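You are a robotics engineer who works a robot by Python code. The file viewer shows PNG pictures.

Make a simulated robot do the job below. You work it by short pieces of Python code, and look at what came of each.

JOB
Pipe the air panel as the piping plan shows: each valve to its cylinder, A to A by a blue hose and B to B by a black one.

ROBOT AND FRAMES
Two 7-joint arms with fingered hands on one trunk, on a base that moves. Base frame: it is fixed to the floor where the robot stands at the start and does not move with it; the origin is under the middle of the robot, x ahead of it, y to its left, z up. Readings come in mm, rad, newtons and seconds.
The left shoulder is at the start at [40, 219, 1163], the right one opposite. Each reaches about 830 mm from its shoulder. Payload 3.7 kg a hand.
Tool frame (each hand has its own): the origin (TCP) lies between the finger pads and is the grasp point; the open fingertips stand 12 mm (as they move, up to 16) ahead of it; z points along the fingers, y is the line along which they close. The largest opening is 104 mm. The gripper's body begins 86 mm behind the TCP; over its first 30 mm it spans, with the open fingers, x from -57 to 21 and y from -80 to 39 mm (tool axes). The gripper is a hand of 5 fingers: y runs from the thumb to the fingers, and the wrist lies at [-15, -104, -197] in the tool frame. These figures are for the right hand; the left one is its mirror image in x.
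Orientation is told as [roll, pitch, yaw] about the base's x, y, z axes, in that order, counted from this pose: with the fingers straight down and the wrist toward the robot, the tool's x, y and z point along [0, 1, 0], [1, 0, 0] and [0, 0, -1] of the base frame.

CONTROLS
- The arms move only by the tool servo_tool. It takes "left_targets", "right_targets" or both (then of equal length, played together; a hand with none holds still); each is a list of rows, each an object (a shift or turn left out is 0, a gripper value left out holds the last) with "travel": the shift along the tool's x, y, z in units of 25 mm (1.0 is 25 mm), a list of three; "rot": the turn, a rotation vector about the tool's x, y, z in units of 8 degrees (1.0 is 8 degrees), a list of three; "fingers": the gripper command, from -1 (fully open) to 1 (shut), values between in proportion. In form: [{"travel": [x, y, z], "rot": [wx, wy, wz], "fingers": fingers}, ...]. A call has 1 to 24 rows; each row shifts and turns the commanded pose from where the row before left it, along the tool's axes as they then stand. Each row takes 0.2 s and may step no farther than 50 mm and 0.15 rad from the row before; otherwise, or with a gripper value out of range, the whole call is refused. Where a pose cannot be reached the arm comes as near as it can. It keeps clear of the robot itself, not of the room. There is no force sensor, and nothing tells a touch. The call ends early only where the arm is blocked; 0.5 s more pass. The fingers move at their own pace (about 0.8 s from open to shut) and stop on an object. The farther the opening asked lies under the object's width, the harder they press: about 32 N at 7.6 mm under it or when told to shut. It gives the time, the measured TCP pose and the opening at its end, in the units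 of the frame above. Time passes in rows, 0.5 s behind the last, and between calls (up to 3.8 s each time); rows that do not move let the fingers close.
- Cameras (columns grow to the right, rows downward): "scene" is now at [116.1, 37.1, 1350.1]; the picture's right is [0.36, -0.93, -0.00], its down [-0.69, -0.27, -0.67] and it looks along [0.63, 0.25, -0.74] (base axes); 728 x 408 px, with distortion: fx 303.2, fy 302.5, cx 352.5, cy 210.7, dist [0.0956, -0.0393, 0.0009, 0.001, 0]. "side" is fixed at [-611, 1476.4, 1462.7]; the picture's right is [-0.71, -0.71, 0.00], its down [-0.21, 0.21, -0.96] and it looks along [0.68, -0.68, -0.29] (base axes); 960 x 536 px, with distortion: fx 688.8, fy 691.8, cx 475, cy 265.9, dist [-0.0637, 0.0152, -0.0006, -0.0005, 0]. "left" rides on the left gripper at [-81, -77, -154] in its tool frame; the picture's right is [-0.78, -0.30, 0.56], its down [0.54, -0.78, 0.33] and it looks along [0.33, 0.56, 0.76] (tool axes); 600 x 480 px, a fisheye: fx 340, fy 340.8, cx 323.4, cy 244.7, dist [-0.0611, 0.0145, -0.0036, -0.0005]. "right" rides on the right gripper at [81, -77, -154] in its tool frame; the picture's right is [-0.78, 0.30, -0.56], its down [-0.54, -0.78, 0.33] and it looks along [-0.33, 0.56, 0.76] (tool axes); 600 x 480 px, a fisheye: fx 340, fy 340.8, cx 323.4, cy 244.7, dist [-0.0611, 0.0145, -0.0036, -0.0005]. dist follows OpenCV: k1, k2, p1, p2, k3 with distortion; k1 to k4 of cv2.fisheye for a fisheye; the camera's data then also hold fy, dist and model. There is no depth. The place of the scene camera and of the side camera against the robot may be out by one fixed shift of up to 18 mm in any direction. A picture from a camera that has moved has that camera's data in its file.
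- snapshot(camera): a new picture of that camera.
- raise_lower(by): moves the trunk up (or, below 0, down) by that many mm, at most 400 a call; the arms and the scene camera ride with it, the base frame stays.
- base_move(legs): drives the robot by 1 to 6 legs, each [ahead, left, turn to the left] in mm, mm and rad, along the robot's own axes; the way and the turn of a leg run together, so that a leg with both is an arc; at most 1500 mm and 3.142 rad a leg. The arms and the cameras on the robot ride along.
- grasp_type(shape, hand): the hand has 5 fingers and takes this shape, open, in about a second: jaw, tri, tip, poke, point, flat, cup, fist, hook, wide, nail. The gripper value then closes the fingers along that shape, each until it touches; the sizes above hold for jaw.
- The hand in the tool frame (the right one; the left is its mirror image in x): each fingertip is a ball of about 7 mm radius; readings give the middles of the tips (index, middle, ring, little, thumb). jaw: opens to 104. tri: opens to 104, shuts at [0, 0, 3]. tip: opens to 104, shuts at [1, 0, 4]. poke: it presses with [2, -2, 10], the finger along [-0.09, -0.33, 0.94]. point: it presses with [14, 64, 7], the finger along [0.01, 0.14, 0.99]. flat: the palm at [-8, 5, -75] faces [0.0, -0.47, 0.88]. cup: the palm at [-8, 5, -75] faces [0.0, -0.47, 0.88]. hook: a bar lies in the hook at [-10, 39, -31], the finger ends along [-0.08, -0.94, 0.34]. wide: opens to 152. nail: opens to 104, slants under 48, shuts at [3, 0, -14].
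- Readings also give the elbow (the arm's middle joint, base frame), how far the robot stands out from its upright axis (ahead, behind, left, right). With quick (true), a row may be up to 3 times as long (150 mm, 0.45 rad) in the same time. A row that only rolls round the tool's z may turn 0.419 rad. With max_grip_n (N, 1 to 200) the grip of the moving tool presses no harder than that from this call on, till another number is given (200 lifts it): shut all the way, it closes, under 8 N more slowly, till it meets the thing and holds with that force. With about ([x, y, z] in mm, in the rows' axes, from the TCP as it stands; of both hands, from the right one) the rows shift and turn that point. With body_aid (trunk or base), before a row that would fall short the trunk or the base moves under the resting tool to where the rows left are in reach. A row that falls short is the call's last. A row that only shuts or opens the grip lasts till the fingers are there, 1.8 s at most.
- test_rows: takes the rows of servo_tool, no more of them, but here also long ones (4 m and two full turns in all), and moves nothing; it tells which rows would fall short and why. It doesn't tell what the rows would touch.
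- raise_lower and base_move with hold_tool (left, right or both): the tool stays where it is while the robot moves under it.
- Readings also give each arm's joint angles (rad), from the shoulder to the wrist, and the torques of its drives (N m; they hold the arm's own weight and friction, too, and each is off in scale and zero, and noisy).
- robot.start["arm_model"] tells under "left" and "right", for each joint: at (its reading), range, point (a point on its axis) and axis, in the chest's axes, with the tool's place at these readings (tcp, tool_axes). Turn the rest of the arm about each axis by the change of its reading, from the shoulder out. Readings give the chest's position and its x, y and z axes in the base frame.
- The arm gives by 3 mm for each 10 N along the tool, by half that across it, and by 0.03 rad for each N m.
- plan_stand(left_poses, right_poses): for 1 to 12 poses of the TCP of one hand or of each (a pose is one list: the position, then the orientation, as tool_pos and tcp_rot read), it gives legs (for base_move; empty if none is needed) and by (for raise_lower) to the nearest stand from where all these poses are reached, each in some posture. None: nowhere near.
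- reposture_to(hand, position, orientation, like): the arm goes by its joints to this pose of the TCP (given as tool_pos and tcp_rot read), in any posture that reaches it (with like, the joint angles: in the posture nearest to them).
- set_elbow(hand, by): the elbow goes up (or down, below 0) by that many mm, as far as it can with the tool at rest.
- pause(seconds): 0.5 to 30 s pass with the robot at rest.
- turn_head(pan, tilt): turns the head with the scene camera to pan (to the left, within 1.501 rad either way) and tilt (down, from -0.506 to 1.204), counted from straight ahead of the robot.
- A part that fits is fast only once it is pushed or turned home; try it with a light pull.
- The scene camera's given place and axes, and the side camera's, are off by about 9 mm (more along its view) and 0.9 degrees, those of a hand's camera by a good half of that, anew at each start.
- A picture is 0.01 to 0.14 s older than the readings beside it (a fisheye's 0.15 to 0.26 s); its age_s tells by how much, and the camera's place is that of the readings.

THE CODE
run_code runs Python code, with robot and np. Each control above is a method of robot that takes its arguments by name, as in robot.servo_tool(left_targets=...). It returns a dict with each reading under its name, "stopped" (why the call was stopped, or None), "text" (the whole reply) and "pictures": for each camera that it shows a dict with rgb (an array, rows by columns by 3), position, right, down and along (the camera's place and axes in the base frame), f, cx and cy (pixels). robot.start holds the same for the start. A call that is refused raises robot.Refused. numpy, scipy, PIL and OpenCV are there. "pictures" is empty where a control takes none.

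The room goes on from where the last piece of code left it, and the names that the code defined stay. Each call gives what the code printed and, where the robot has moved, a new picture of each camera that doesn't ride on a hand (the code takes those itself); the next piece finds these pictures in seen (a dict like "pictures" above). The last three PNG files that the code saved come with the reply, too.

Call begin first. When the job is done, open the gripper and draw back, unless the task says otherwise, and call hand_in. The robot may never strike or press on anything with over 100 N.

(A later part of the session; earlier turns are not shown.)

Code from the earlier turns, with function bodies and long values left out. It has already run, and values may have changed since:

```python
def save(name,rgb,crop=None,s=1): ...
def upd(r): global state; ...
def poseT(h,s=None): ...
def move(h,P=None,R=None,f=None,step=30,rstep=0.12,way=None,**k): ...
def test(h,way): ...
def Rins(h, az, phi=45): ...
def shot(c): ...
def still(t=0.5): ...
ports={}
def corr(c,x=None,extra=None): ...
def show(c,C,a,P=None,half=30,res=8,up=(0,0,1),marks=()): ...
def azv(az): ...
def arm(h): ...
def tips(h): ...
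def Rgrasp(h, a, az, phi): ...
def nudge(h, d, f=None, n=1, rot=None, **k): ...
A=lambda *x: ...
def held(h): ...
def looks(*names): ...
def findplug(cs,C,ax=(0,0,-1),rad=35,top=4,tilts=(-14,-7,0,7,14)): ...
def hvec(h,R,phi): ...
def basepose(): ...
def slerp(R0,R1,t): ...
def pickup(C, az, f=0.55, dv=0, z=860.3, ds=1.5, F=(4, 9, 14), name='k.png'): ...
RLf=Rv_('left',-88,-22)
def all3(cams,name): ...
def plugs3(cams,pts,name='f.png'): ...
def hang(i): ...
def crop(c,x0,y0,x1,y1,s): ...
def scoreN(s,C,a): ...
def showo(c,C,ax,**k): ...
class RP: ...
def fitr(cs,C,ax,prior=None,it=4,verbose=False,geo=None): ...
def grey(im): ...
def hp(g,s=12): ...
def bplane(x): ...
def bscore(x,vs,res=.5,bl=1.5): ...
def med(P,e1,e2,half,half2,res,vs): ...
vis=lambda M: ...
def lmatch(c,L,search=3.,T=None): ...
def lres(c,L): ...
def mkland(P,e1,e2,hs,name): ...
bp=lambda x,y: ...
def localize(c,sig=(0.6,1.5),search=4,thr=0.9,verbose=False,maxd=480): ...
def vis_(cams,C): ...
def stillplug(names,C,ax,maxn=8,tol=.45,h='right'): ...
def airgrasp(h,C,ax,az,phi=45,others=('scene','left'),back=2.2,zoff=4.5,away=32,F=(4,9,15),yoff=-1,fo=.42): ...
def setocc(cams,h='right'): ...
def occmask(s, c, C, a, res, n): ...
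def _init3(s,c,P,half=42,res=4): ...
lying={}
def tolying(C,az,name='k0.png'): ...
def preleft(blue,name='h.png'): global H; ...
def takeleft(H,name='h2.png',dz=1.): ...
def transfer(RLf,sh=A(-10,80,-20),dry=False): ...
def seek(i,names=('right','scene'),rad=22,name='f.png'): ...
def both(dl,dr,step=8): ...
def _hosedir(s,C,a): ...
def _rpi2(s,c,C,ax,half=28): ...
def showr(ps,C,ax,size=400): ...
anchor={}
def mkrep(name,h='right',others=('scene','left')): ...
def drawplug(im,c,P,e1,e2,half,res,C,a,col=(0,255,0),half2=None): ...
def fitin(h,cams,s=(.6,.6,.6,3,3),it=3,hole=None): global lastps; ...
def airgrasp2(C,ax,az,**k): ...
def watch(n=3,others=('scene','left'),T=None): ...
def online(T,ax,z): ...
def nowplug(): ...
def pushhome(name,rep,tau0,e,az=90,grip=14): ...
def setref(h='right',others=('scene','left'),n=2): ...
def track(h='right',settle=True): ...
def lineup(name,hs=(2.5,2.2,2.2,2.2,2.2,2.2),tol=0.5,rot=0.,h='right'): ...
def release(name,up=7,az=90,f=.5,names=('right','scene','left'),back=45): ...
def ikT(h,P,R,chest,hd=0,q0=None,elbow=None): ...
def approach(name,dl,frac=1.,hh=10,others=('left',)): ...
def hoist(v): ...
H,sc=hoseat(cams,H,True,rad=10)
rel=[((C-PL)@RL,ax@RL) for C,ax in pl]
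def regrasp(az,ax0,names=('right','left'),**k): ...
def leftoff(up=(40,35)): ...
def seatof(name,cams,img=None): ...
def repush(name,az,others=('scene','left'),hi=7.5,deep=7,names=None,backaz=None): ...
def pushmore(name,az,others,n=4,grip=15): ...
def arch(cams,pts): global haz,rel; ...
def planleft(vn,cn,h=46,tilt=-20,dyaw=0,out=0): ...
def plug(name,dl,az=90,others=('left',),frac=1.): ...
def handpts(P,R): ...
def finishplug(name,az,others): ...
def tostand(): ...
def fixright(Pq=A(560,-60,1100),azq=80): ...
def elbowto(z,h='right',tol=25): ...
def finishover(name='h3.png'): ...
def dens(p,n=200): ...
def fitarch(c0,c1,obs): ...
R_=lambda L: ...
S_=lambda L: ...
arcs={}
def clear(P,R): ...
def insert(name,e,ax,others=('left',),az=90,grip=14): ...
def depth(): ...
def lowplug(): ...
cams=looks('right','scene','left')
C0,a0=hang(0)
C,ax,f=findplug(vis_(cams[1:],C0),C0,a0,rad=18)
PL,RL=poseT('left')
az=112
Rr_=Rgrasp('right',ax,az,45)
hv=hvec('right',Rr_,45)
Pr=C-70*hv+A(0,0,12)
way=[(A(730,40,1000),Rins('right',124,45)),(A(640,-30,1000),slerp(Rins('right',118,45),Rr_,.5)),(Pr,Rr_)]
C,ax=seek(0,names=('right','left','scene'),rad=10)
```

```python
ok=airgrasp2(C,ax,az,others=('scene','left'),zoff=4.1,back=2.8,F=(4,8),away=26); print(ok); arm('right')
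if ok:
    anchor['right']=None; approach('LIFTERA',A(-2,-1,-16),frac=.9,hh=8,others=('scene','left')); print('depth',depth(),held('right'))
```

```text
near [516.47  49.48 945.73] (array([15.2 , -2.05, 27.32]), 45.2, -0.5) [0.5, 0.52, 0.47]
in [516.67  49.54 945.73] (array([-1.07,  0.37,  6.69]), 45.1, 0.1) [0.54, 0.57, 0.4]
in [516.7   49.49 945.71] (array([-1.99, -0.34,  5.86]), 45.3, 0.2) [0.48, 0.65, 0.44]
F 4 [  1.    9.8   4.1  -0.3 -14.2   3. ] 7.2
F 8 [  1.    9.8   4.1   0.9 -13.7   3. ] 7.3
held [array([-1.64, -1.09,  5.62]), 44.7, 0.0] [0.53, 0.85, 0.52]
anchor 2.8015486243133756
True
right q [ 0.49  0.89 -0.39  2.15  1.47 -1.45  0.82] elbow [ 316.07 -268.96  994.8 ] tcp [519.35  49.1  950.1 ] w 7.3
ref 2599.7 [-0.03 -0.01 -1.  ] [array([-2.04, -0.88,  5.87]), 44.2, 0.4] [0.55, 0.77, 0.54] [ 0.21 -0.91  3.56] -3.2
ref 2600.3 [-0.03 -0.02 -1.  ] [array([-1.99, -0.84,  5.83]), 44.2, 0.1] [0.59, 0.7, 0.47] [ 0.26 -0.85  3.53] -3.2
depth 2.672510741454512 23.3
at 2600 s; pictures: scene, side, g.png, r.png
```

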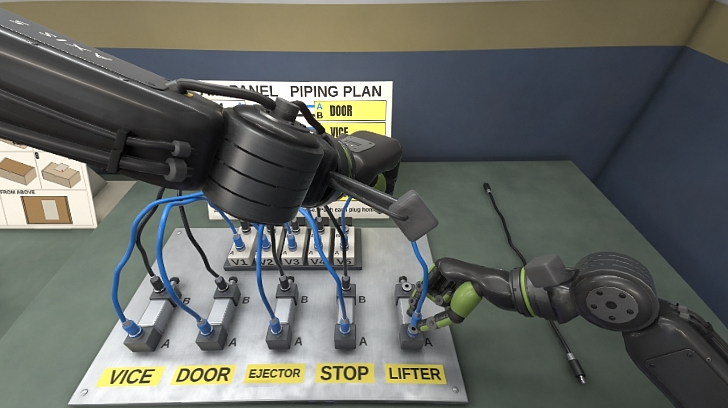

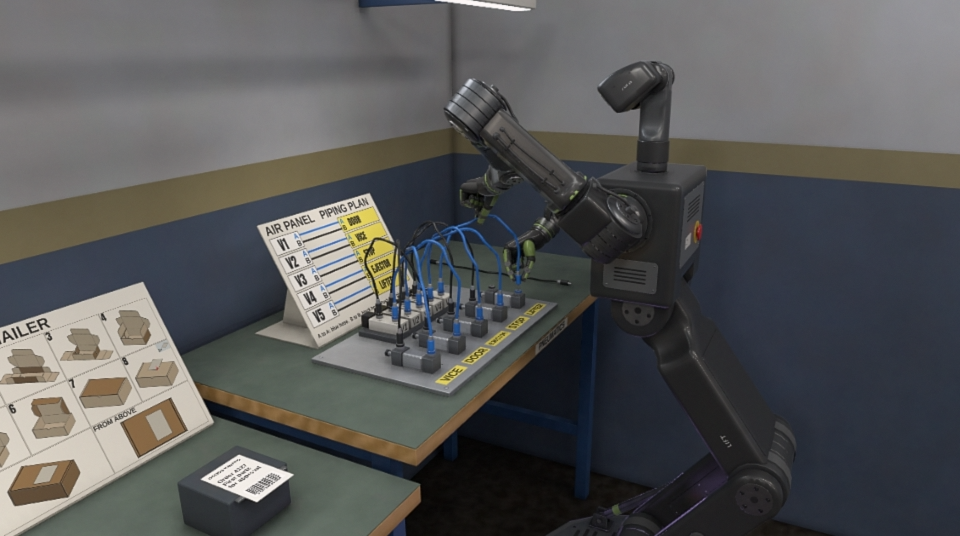

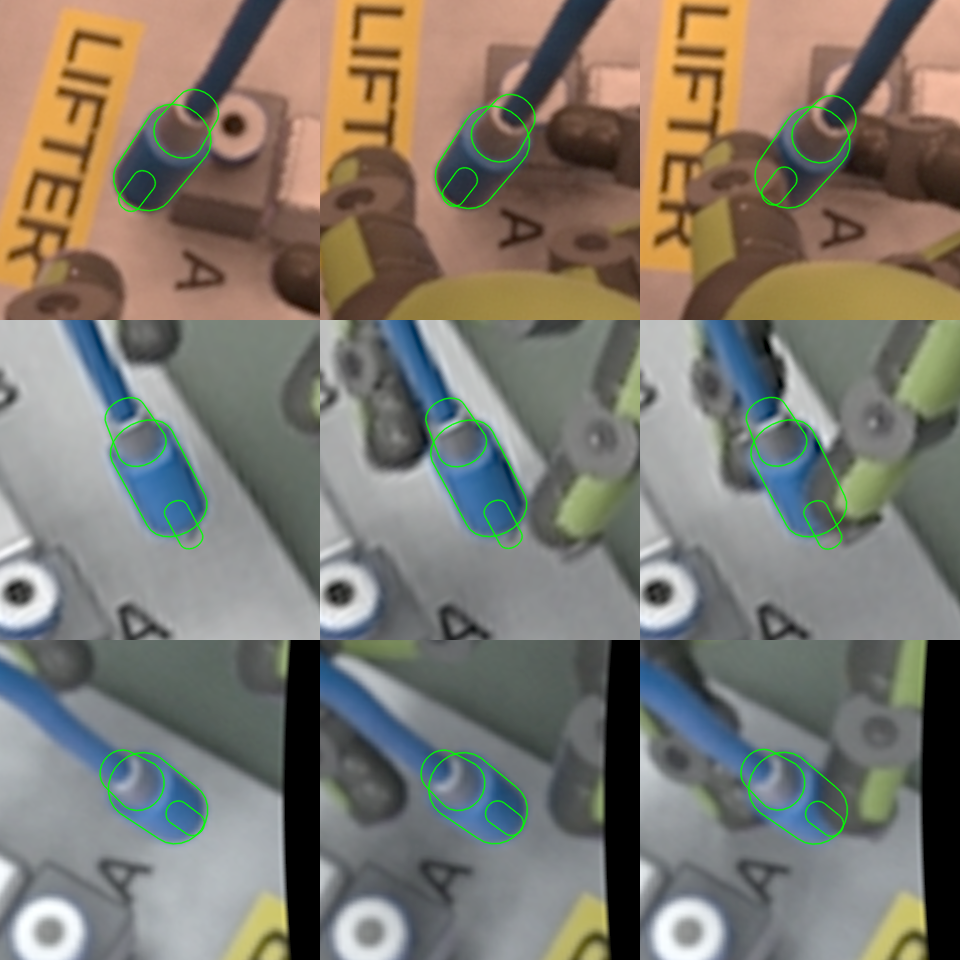

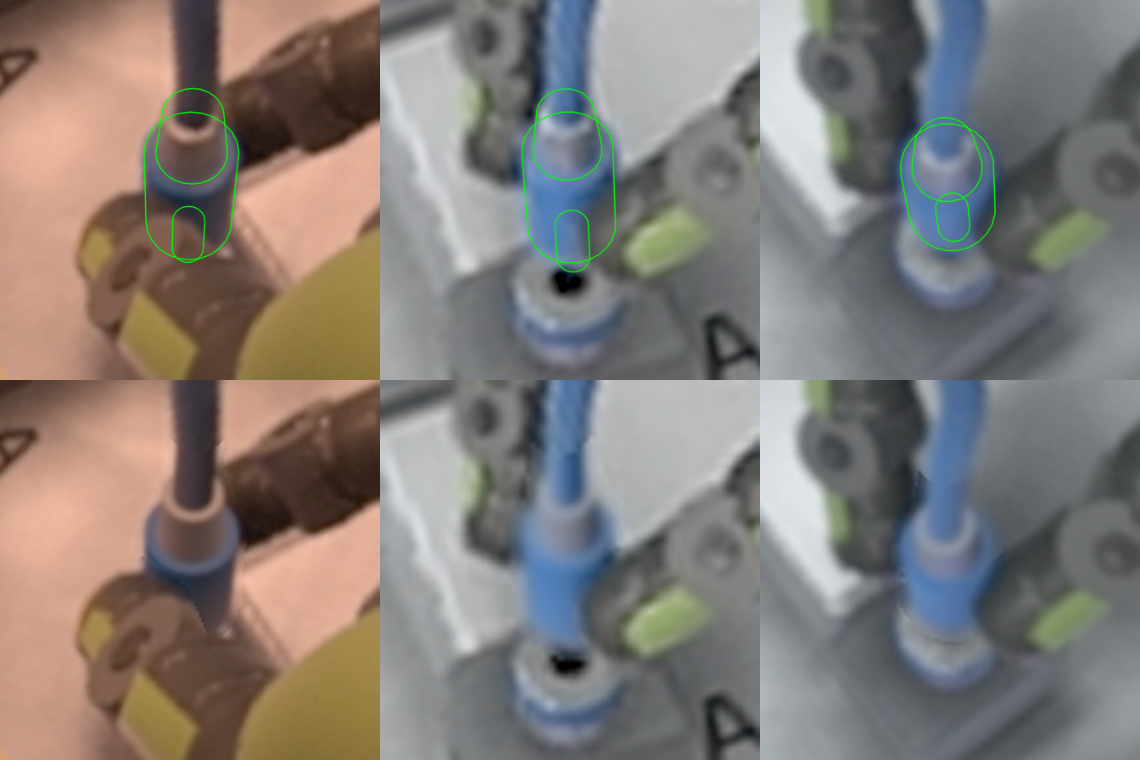

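```python
ok=finishplug('LIFTERA',az,('scene','left')); print(ok)
```

```text
start [-0.03 -0.02 -1.  ] [array([-2.05, -0.88,  5.86]), 44.4, -0.1] [0.57] [ 0.03 -0.74  7.25]
2601.6 [-0.05 -0.03 -1.  ] [44.2, -1.5] [0.62] off line [0.1  0.2  2.86]
a by hand [ 0.35  0.28 -2.04] seen [ 0.56  0.56 -1.33] ax [-0.05 -0.03 -1.  ] [array([-1.19, -0.71,  5.66]), 44.6, -1.5] F [-0.38  0.78 -2.3 ] [  1.    9.8   4.1   2.7 -13.5   2.5]
a2 by hand [ 0.28  0.6  -2.8 ] seen [ 0.34  0.32 -2.31] ax [-0.05 -0.04 -1.  ] [array([-0.93, -0.68,  5.23]), 45.1, -1.8] F [ 0.26  1.56 -4.2 ] [  1.    9.8   4.1   2.7 -13.5   2.5]
p0 by hand [-0.86 -0.29 -5.19] seen [ 0.09  0.08 -4.72] ax [-0.02 -0.03 -1.  ] [array([-0.65, -0.47,  4.89]), 45.4, -0.4] F [ -0.93   1.05 -10.25] [  0.8  10.    4.5   0.2 -13.1   3.4]
p1 by hand [  0.45  -0.54 -10.62] seen [ 0.17  0.16 -9.77] ax [-0.01  0.   -1.  ] [array([ 0.1 , -0.84,  4.43]), 43.9, 0.6] F [ -1.98  -0.94 -11.55] [  0.6   9.3   4.    1.9 -12.7   3.1]
p2 by hand [ -0.05   0.39 -11.79] seen [ -0.03   0.28 -10.11] ax [-0.01 -0.   -1.  ] [array([ 1.29, -0.89,  3.25]), 44.3, 0.6] F [ -2.59   0.77 -15.44] [  0.6   9.3   4.    0.9 -13.4   2.9]
True
at 2609 s; pictures: scene, side, l.png, p.png
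```

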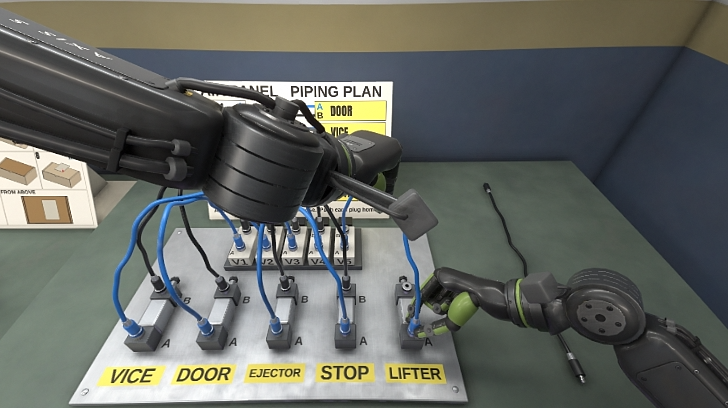

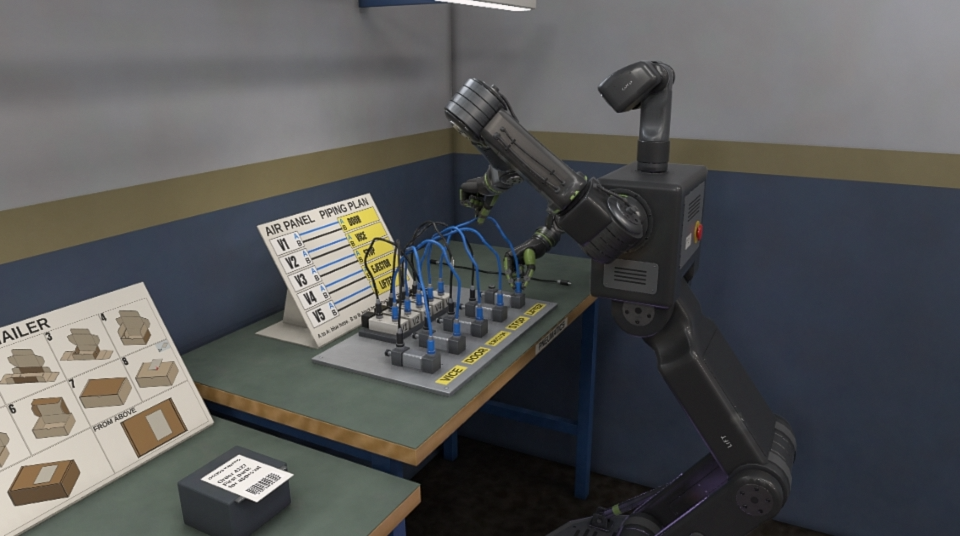

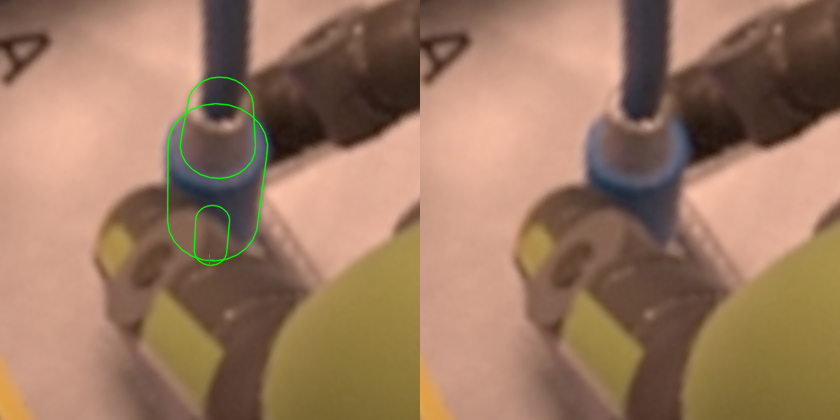

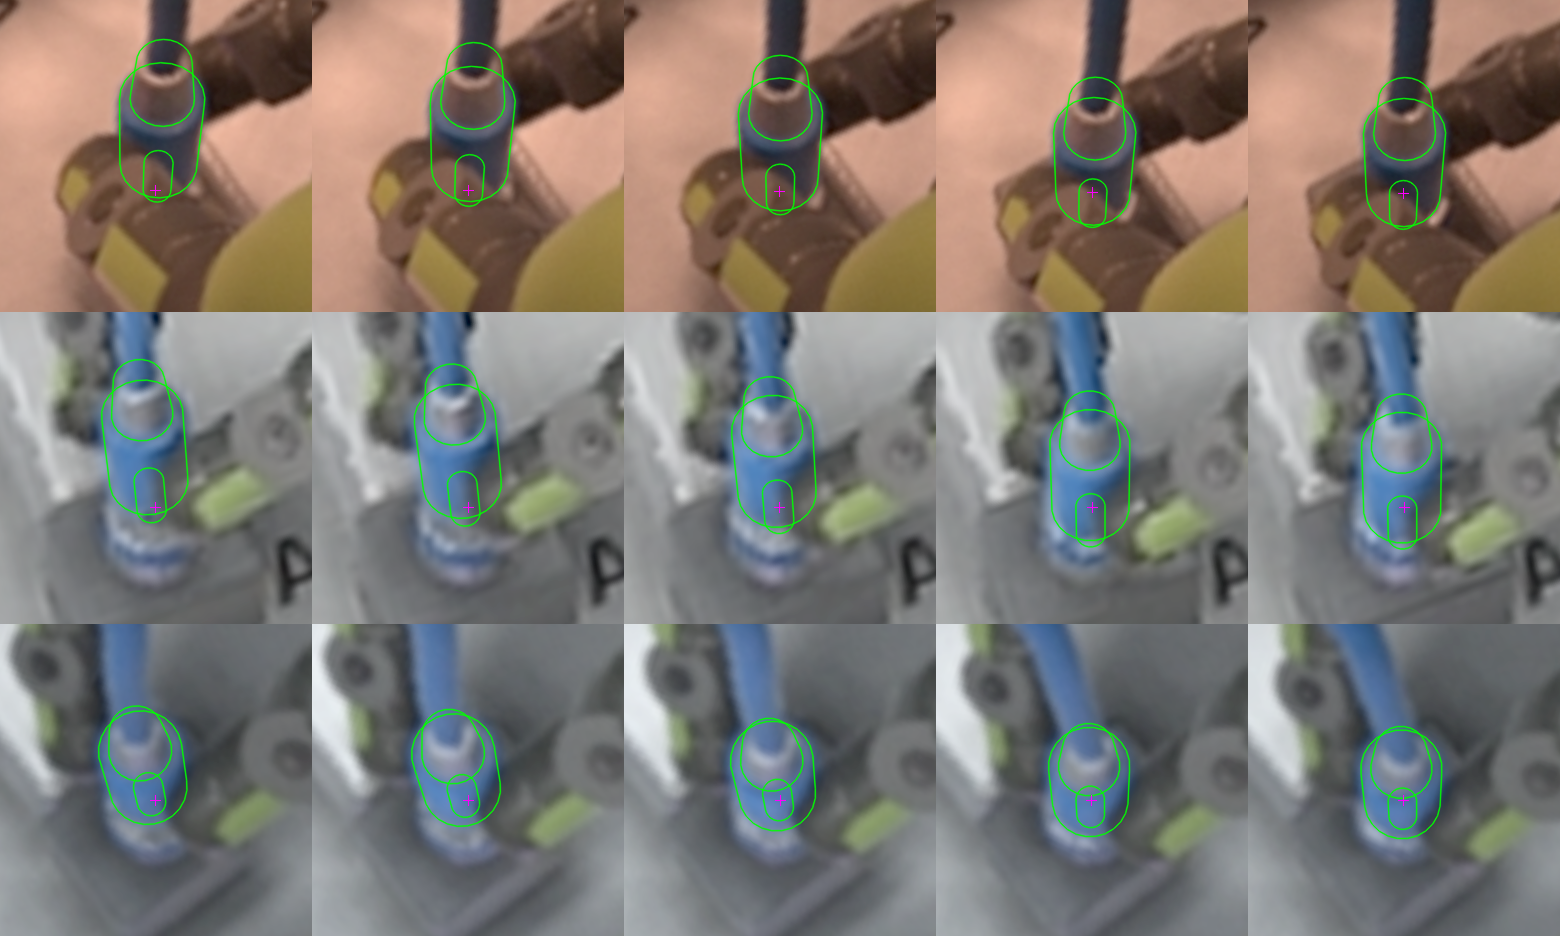

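```python
cams=release('LIFTERA',up=4.5,az=az,names=('right','scene','left'))
nudge('right',-50*azv(az)+A(0,0,45),n=4)
leftoff((45,40)); arm('left')
cams=looks('left','right','scene'); all3(cams,'a.png'); seatof('V5A',cams); seatof('LIFTERA',cams)
```

```text
LIFTERA seated [ 0.2   0.37 10.03] [ 0.  0. -1.] [0.53, 0.86, 0.61]
left q [ 2.54  0.33 -2.06  2.01  1.31 -0.67  1.45] elbow [ 381.1   491.66 1418.1 ] tcp [ 612.   131.2 1176.1] w 24.9
V5A seated [-0.21 -0.16  9.83] [-0.01 -0.01 -1.  ] [0.42, 0.63, 1.03] ['left', 'right', 'scene']
LIFTERA seated [0.09 0.56 9.88] [-0.01  0.01 -1.  ] [0.6, 0.4, 0.84] ['left', 'right', 'scene']
at 2621 s; pictures: scene, side, s.png, a.png
```

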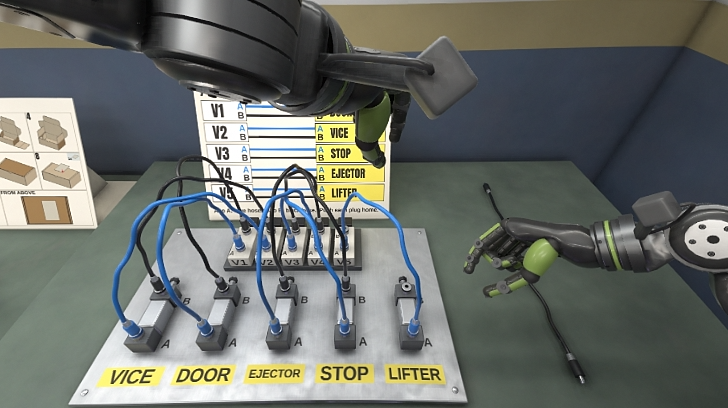

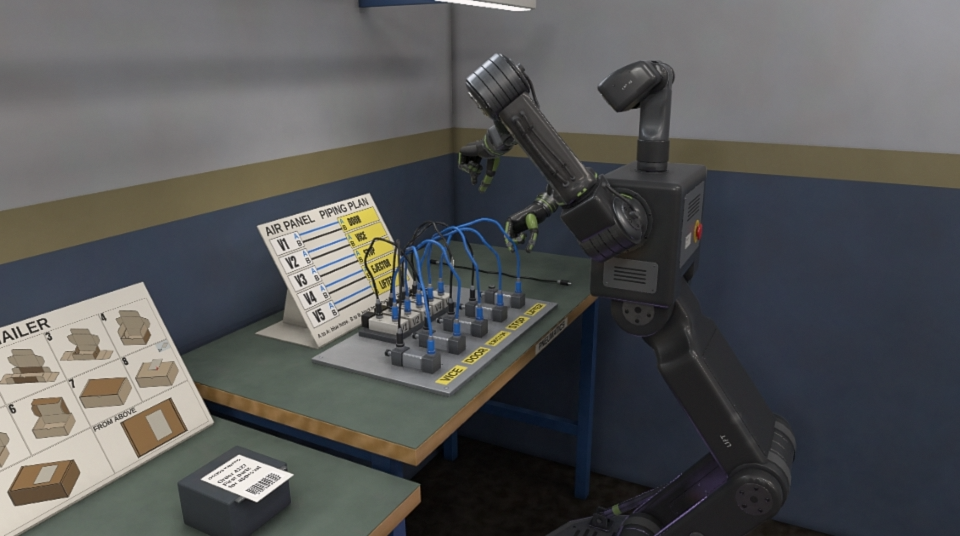

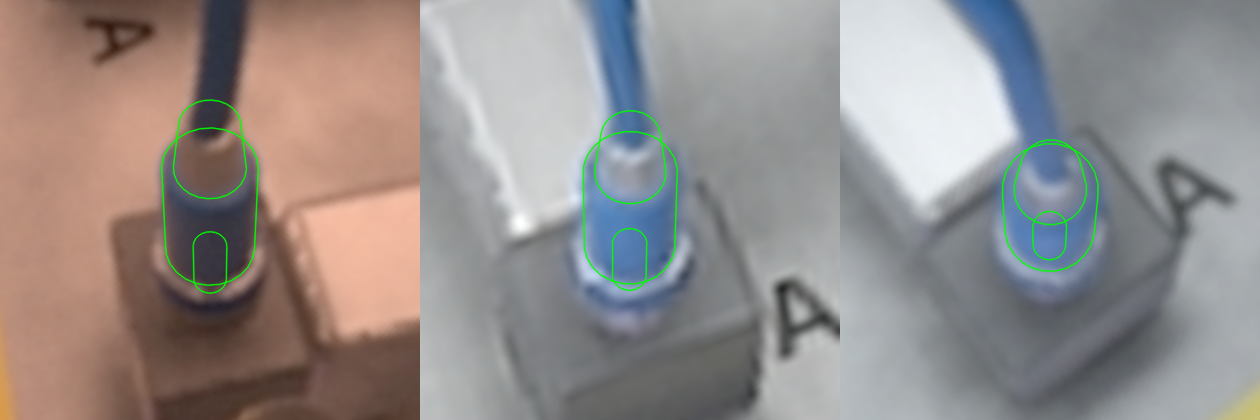

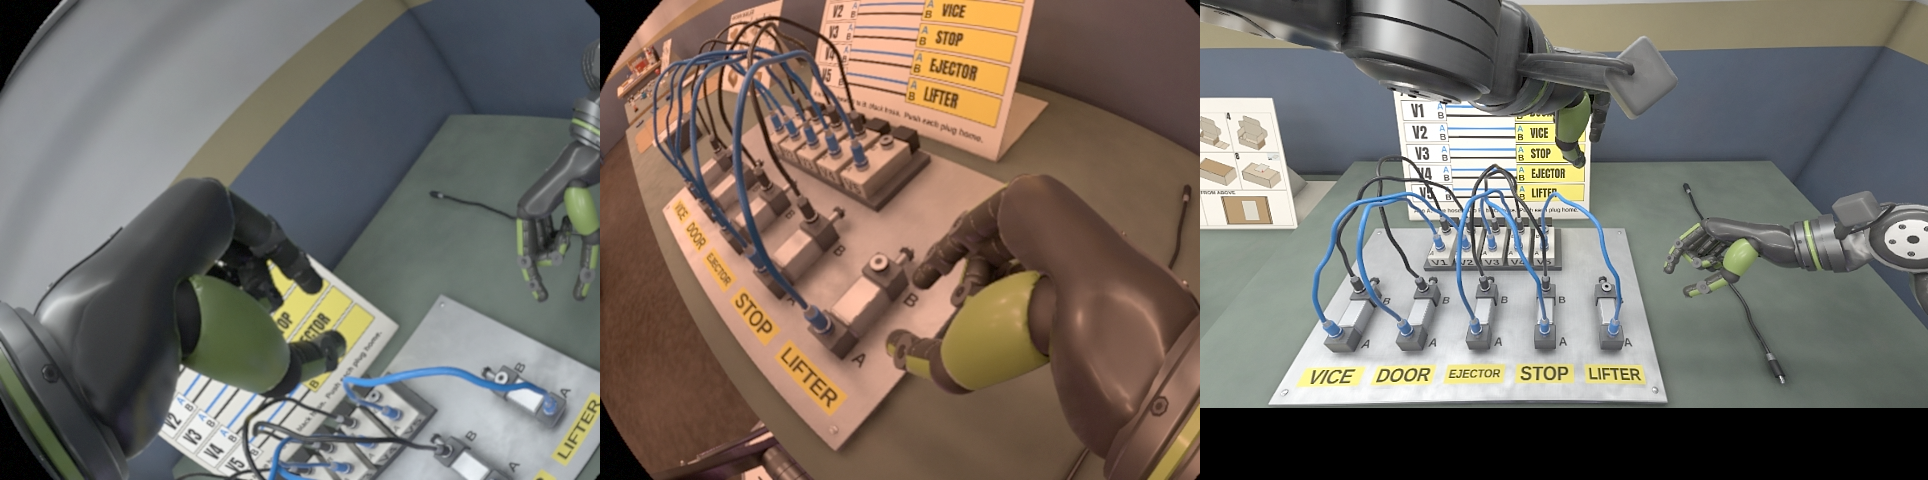

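```python
obs=[(cams[0],[(385,407),(365,398),(347,385),(380,379),(420,372),(460,372),(495,387),(530,389),(548,398)]),
(cams[1],[(255,143),(245,110),(228,75),(205,57),(175,53),(148,65),(138,110),(136,180),(148,235),(175,280),(205,305)]),
(cams[2],[(344,232),(344,212),(350,197),(356,194),(368,203),(385,210),(398,224),(403,255),(416,280),(418,305),(415,318)])]
arcs['V5A']=fitarch('LIFTERA','V5A',obs)
nudge('left',A(0,0,60),n=4)
move('right',A(540,-70,1040),Rins('right',105,40))
tostand(); print(basepose())
C,az=tolying(*lying['k2'])
```

```text
LIFTERA V5A rms 0.64 len 491.0
[[529, 77, 933], [531, 85, 1011], [549, 100, 1045], [567, 108, 1070], [580, 116, 1087], [602, 136, 1091], [640, 161, 1076], [651, 165, 1069], [625, 153, 1086], [660, 169, 1061], [686, 181, 1015], [691, 186, 959]]
left q [ 2.18  0.89 -1.58  1.66  2.37 -1.04 -0.39] elbow [ 380.46  639.72 1288.9 ] tcp [ 608.31  291.17 1264.6 ] w 24.9
base (array([ 128.55,  202.25, 1166.4 ]), np.float64(0.09767397947502636)) [501.0, 342.0, 519.0, 586.0]
right q [ 0.06  1.16  0.29  2.11  1.79 -1.26  0.46] elbow [ 193.86 -311.28 1047.7 ] tcp [ 503.62  -58.08 1039.5 ] w 24.8
(array([ 128.55,  202.25, 1166.4 ]), np.float64(0.09767397947502636))
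right q [ 0.26  1.07 -0.03  1.73  1.75 -1.71 -1.25] elbow [ 228.19 -294.07 1021.7 ] tcp [ 497.52 -164.24  905.4 ] w 22.5
[ 496.41 -167.04  856.2 ] 176.31521730236247 74.9865478444556
at 2635 s; pictures: scene, side, k0.png
```

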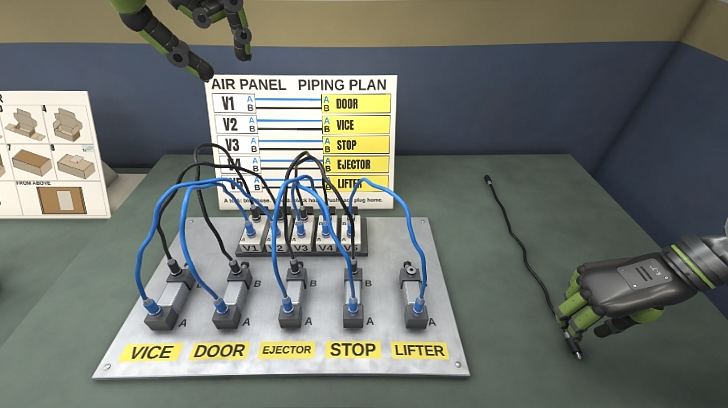

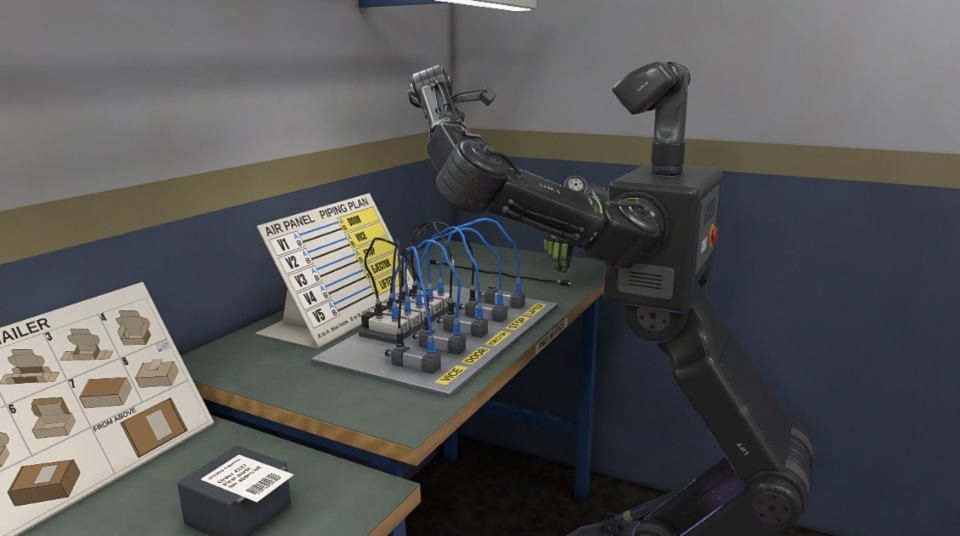

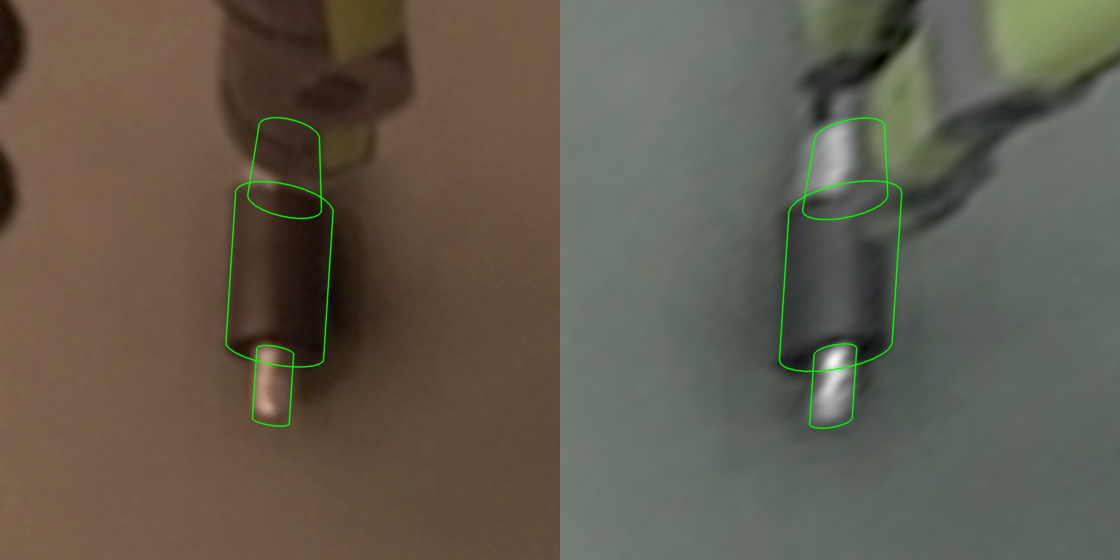

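```python
pickup(C,179,f=.55)
if held('right')>19 and hoist(-197):
    upd(robot.set_elbow(hand='right',by=-65)); arm('right'); preleft(False)
```

```text
plug [ 496.27 -166.84  856.2 ] 178.8875750837504 83.95787996863996 cam-tool [ 0.03 -0.72  0.02]
down [ 497.79 -164.74  862.3 ] [  7.4  18.7   3.8  -9.5  19.3   4.3   0.2 -19.5   3.1] [ 0.41  0.35 -2.87]
4 [  8.3  10.    4.3  -8.1   8.4   5.2   0.4 -14.5   3.5] 6.1
9 [  9.   10.1   3.7  -8.4   9.1   3.3   0.3 -13.3   3.3] 6.9
14 [  8.4  10.6   3.4  -8.7   9.    4.4   0.3 -13.3   3.3] 7.1
up [  8.3   9.6   3.3  -8.7   9.    4.4   0.5 -12.9   3. ] 7.0
miss right [-0.19  3.13  1.4 ] 0.3
miss right [ 3.38 -1.75 -2.9 ] 0.3
miss right [-4.57  0.51 -0.2 ] 0.4
[  9.3   8.    2.8  -9.7   7.9   3.8  -1.9 -13.3   3.1]
right q [ 1.44  0.77 -0.16  1.55  1.34 -1.29  1.52] elbow [ 401.23 -234.98 1158.  ] tcp [ 658.14  -70.5  1448.6 ] w 5.7
right q [ 1.44  0.77 -0.16  1.55  1.34 -1.29  1.51] elbow [ 401.23 -234.98 1158.  ] tcp [ 658.34  -70.88 1448.6 ] w 6.5
left q [ 1.86  0.09 -1.44  1.57  0.84 -1.05  2.4 ] elbow [ 473.25  429.5  1263.6 ] tcp [ 655.23   -8.54 1231.2 ] w 37.7
[ 657.42  -69.81 1230.  ] [array([22.5,  0. , -0. ]), array([31.2, -0.2, -0. ])]
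[ 657.42  -69.81 1230.  ] [array([21.7,  0. , -0. ]), array([31.3, -0.2, -0. ])]
[ 656.99  -69.62 1230.  ] [array([22.3,  0.2, -0. ]), array([31.2, -0.2, -0. ])]
at 2668 s; pictures: scene, side, k.png, h.png
```

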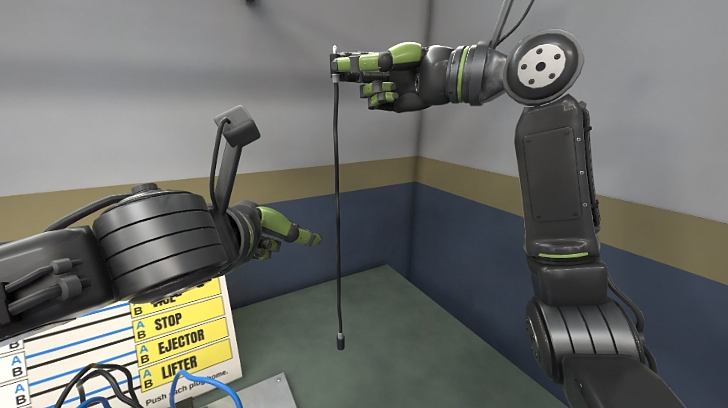

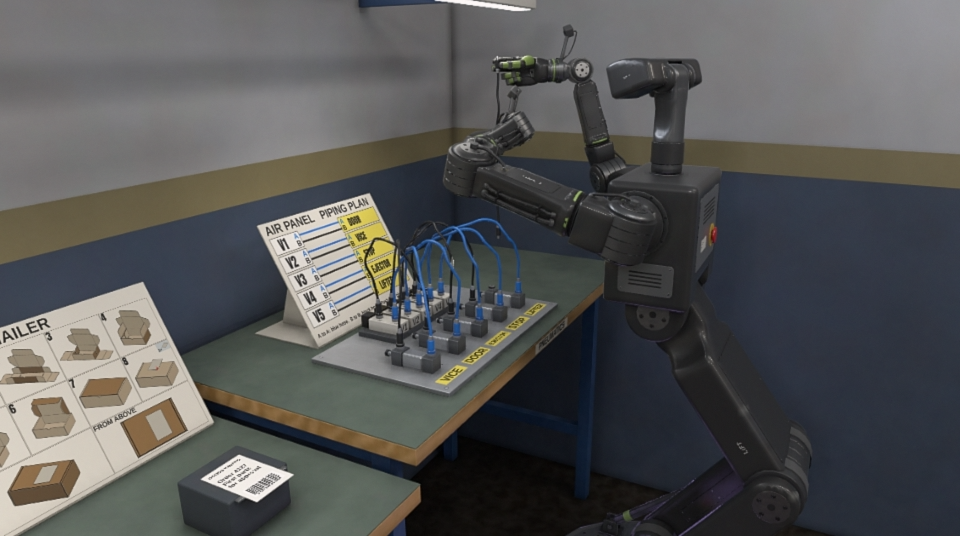

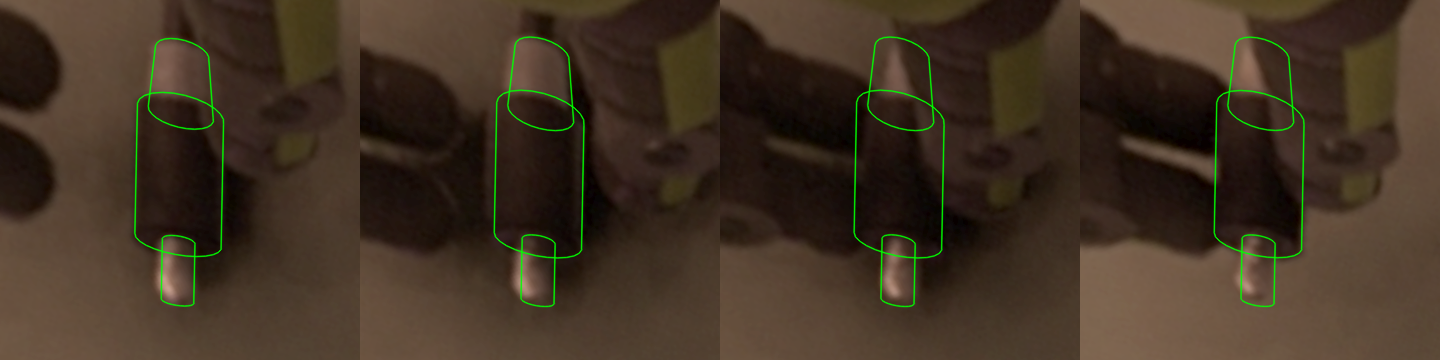

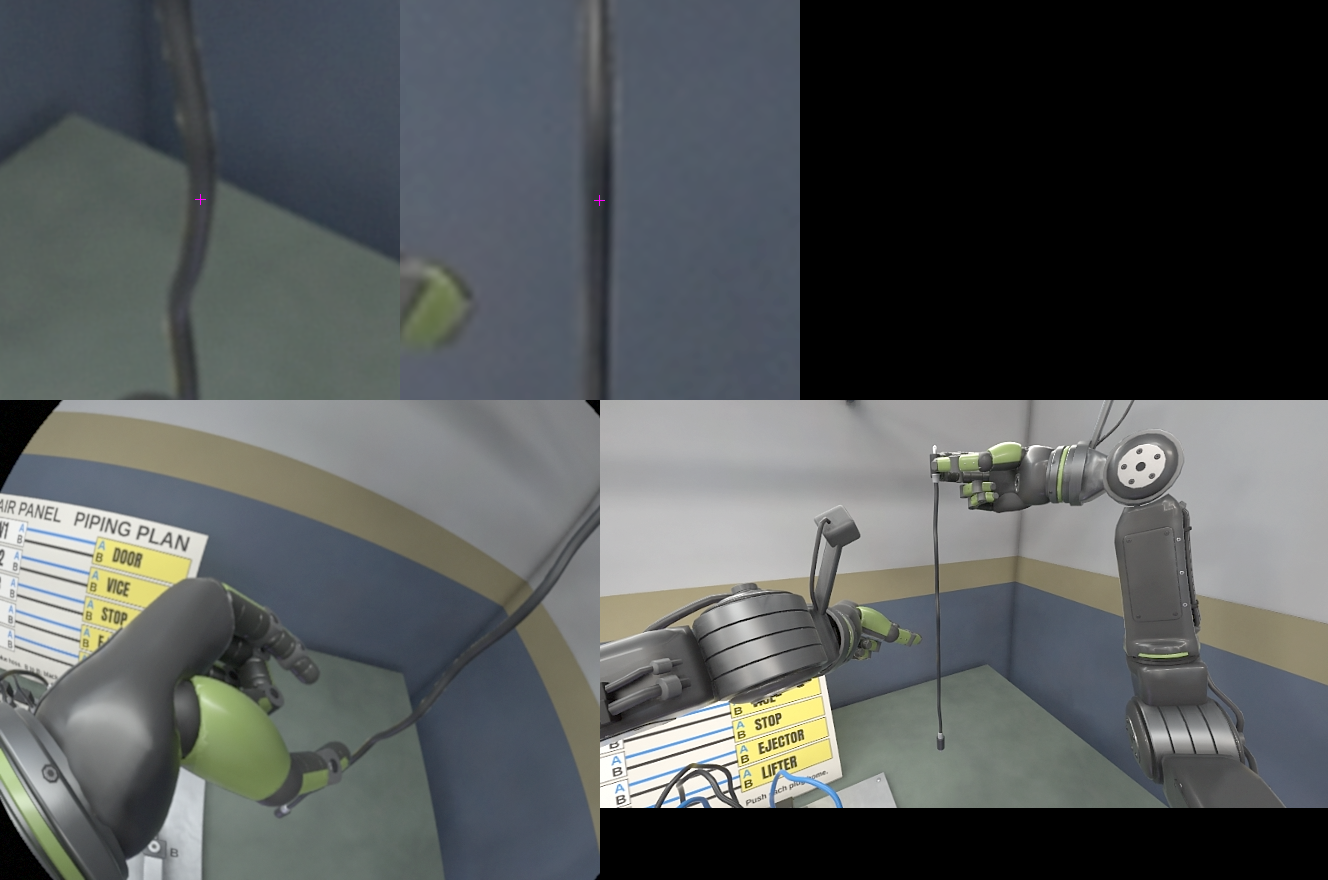

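```python
takeleft(H+A(0,.5,0)); print(transfer(RLf,dry=True))
c0=corr(shot('scene')); nudge('right',A(0,0,-8),n=3); still(.8); c1=corr(shot('scene')); print(tips('left')[0].ravel())
save('a.png',np.hstack([crop(c0,290,30,380,370,3),crop(c1,290,30,380,370,3)])); nudge('right',A(0,0,7),n=3);
```

```text
[-3.   2.7  3.7 -0.7 -6.8  4. ] 0.0
left q [ 1.92 -0.09 -1.5   1.37  0.87 -1.    2.43] elbow [ 465.49  371.96 1276.2 ] tcp [ 657.39  -66.82 1228.6 ] w 0.0
every row is in reach
every row is in reach
True
[-3.   2.7  3.7 -0.7 -6.8  4. ]
at 2678 s; pictures: scene, side, h2.png, a.png
```

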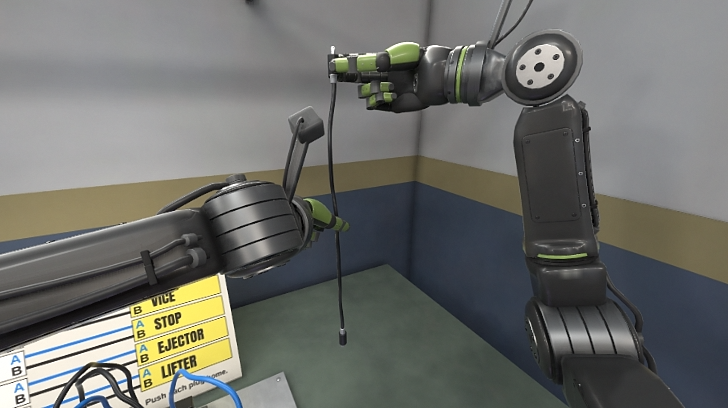

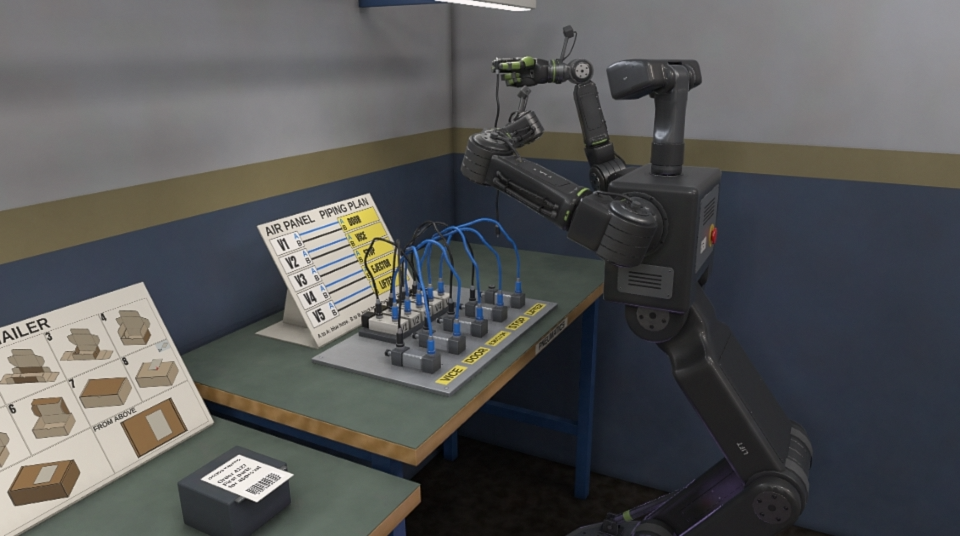

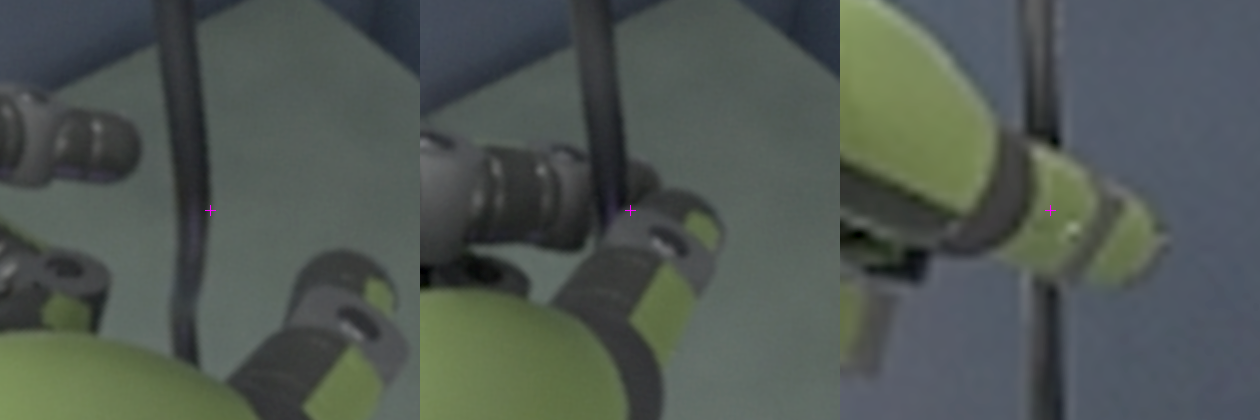

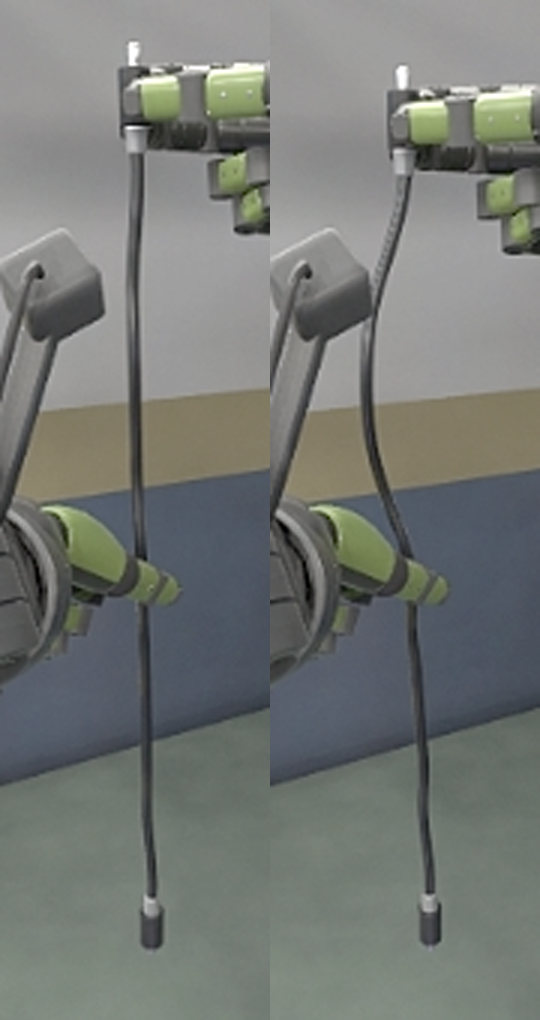

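```python
cams=finishover()
```

```text
[  8.8   8.5   3.8 -10.5   7.9   4.3  -0.9 -13.8   2.7]
left q [ 1.79 -0.04 -1.22  0.87  2.1  -1.1  -0.62] elbow [ 477.68  391.65 1240.6 ] tcp [ 647.52   12.74 1209.5 ] w 0.0
right q [ 0.27  0.    0.4   1.86  2.59 -1.49 -1.05] elbow [271.32 -24.39 862.8 ] tcp [ 462.78   12.86 1155.7 ] w 6.2
right q [-0.13  1.1   0.46  2.03  1.97 -0.73  0.28] elbow [ 170.31 -304.5  1029.9 ] tcp [ 576.09  -90.91 1120.3 ] w 30.8
right q [ 0.13  0.8   0.48  2.03  1.7  -1.07  0.4 ] elbow [ 216.37 -254.06  955.2 ] tcp [ 576.5   -90.61 1120.5 ] w 30.8
right q [ 0.52  1.08 -0.03  1.87  1.58 -1.27  0.7 ] elbow [ 262.66 -297.28 1045.9 ] tcp [ 608.61  -88.19 1078.5 ] w 30.8
at 2698 s; pictures: scene, side, h3.png
```

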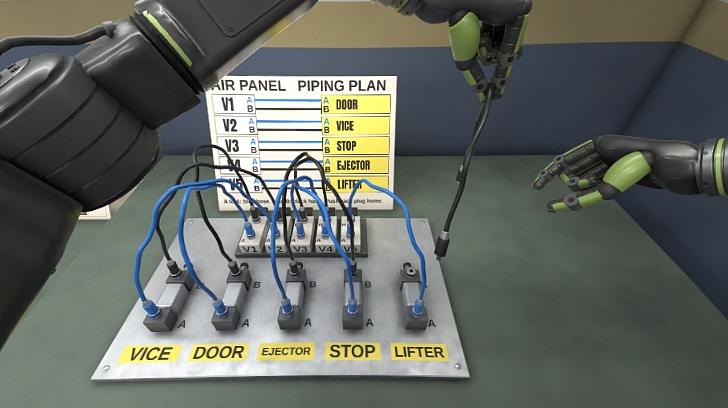

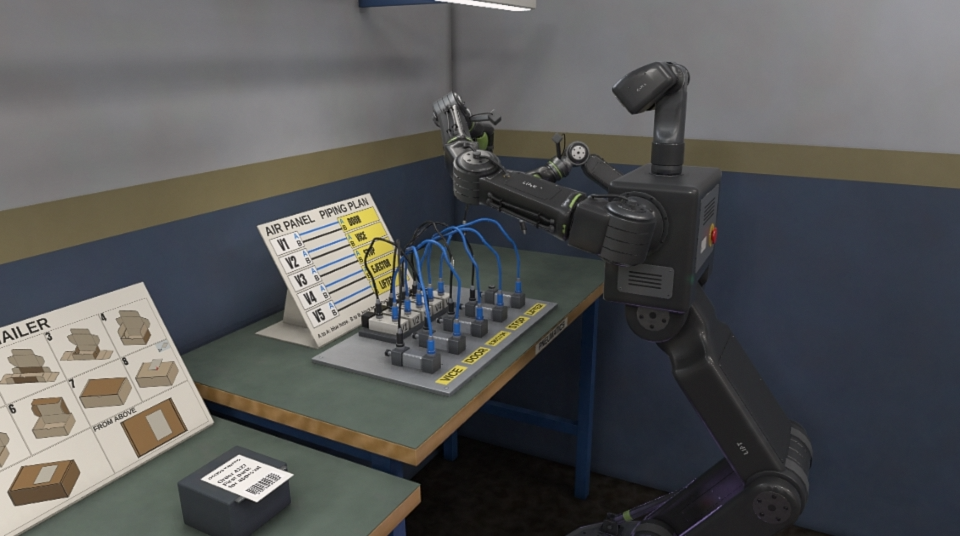

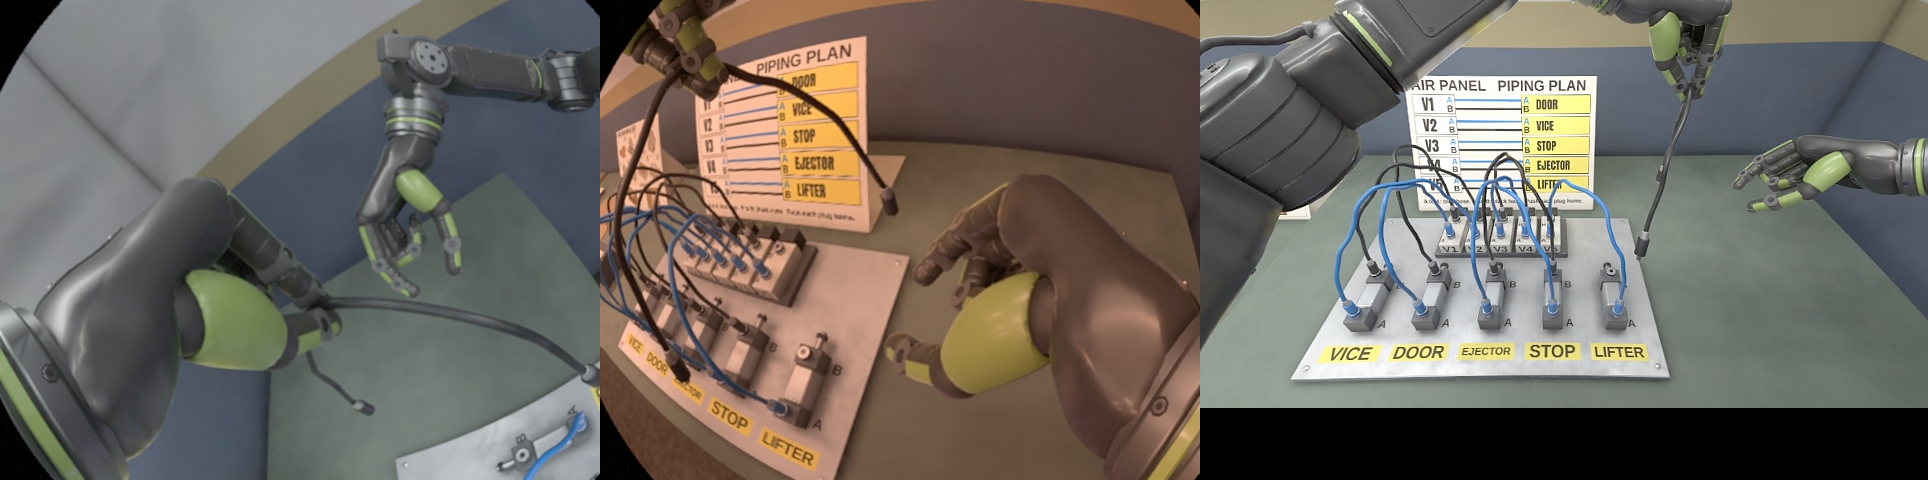

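```python
arch(cams,[[(598,381),(80,371),(442,247)],[(365,409),(290,205),(461,176)]])
Pt,Rt=planleft('V5B','LIFTERB',out=8)
```

```text
[ 520.73   71.79 1068.1 ] [-0.38  0.15 -0.91] [69, 115, 164] rel left [-126.67   58.39 -140.3 ] 197.83443556780261
[ 734.23  -16.6  1020.94] [-0.03 -0.   -1.  ] [75, 91, 89] rel left [  86.82  -30.01 -187.46] 208.76319616538856
span 235.84073175400093 hose az minus left yaw 65.32577571212914
yaw -25.291718518628734 left [ 680.2   125.14 1145.24] far [740.97 192.56 957.24] [-0.04 -0.01 -1.  ] near [ 565.9    42.43 1006.56] [-0.34 -0.25 -0.91] port [603.88  77.38 903.16] mid [669.36 132.4  907.2 ]
at 2698 s; pictures: f.png
```

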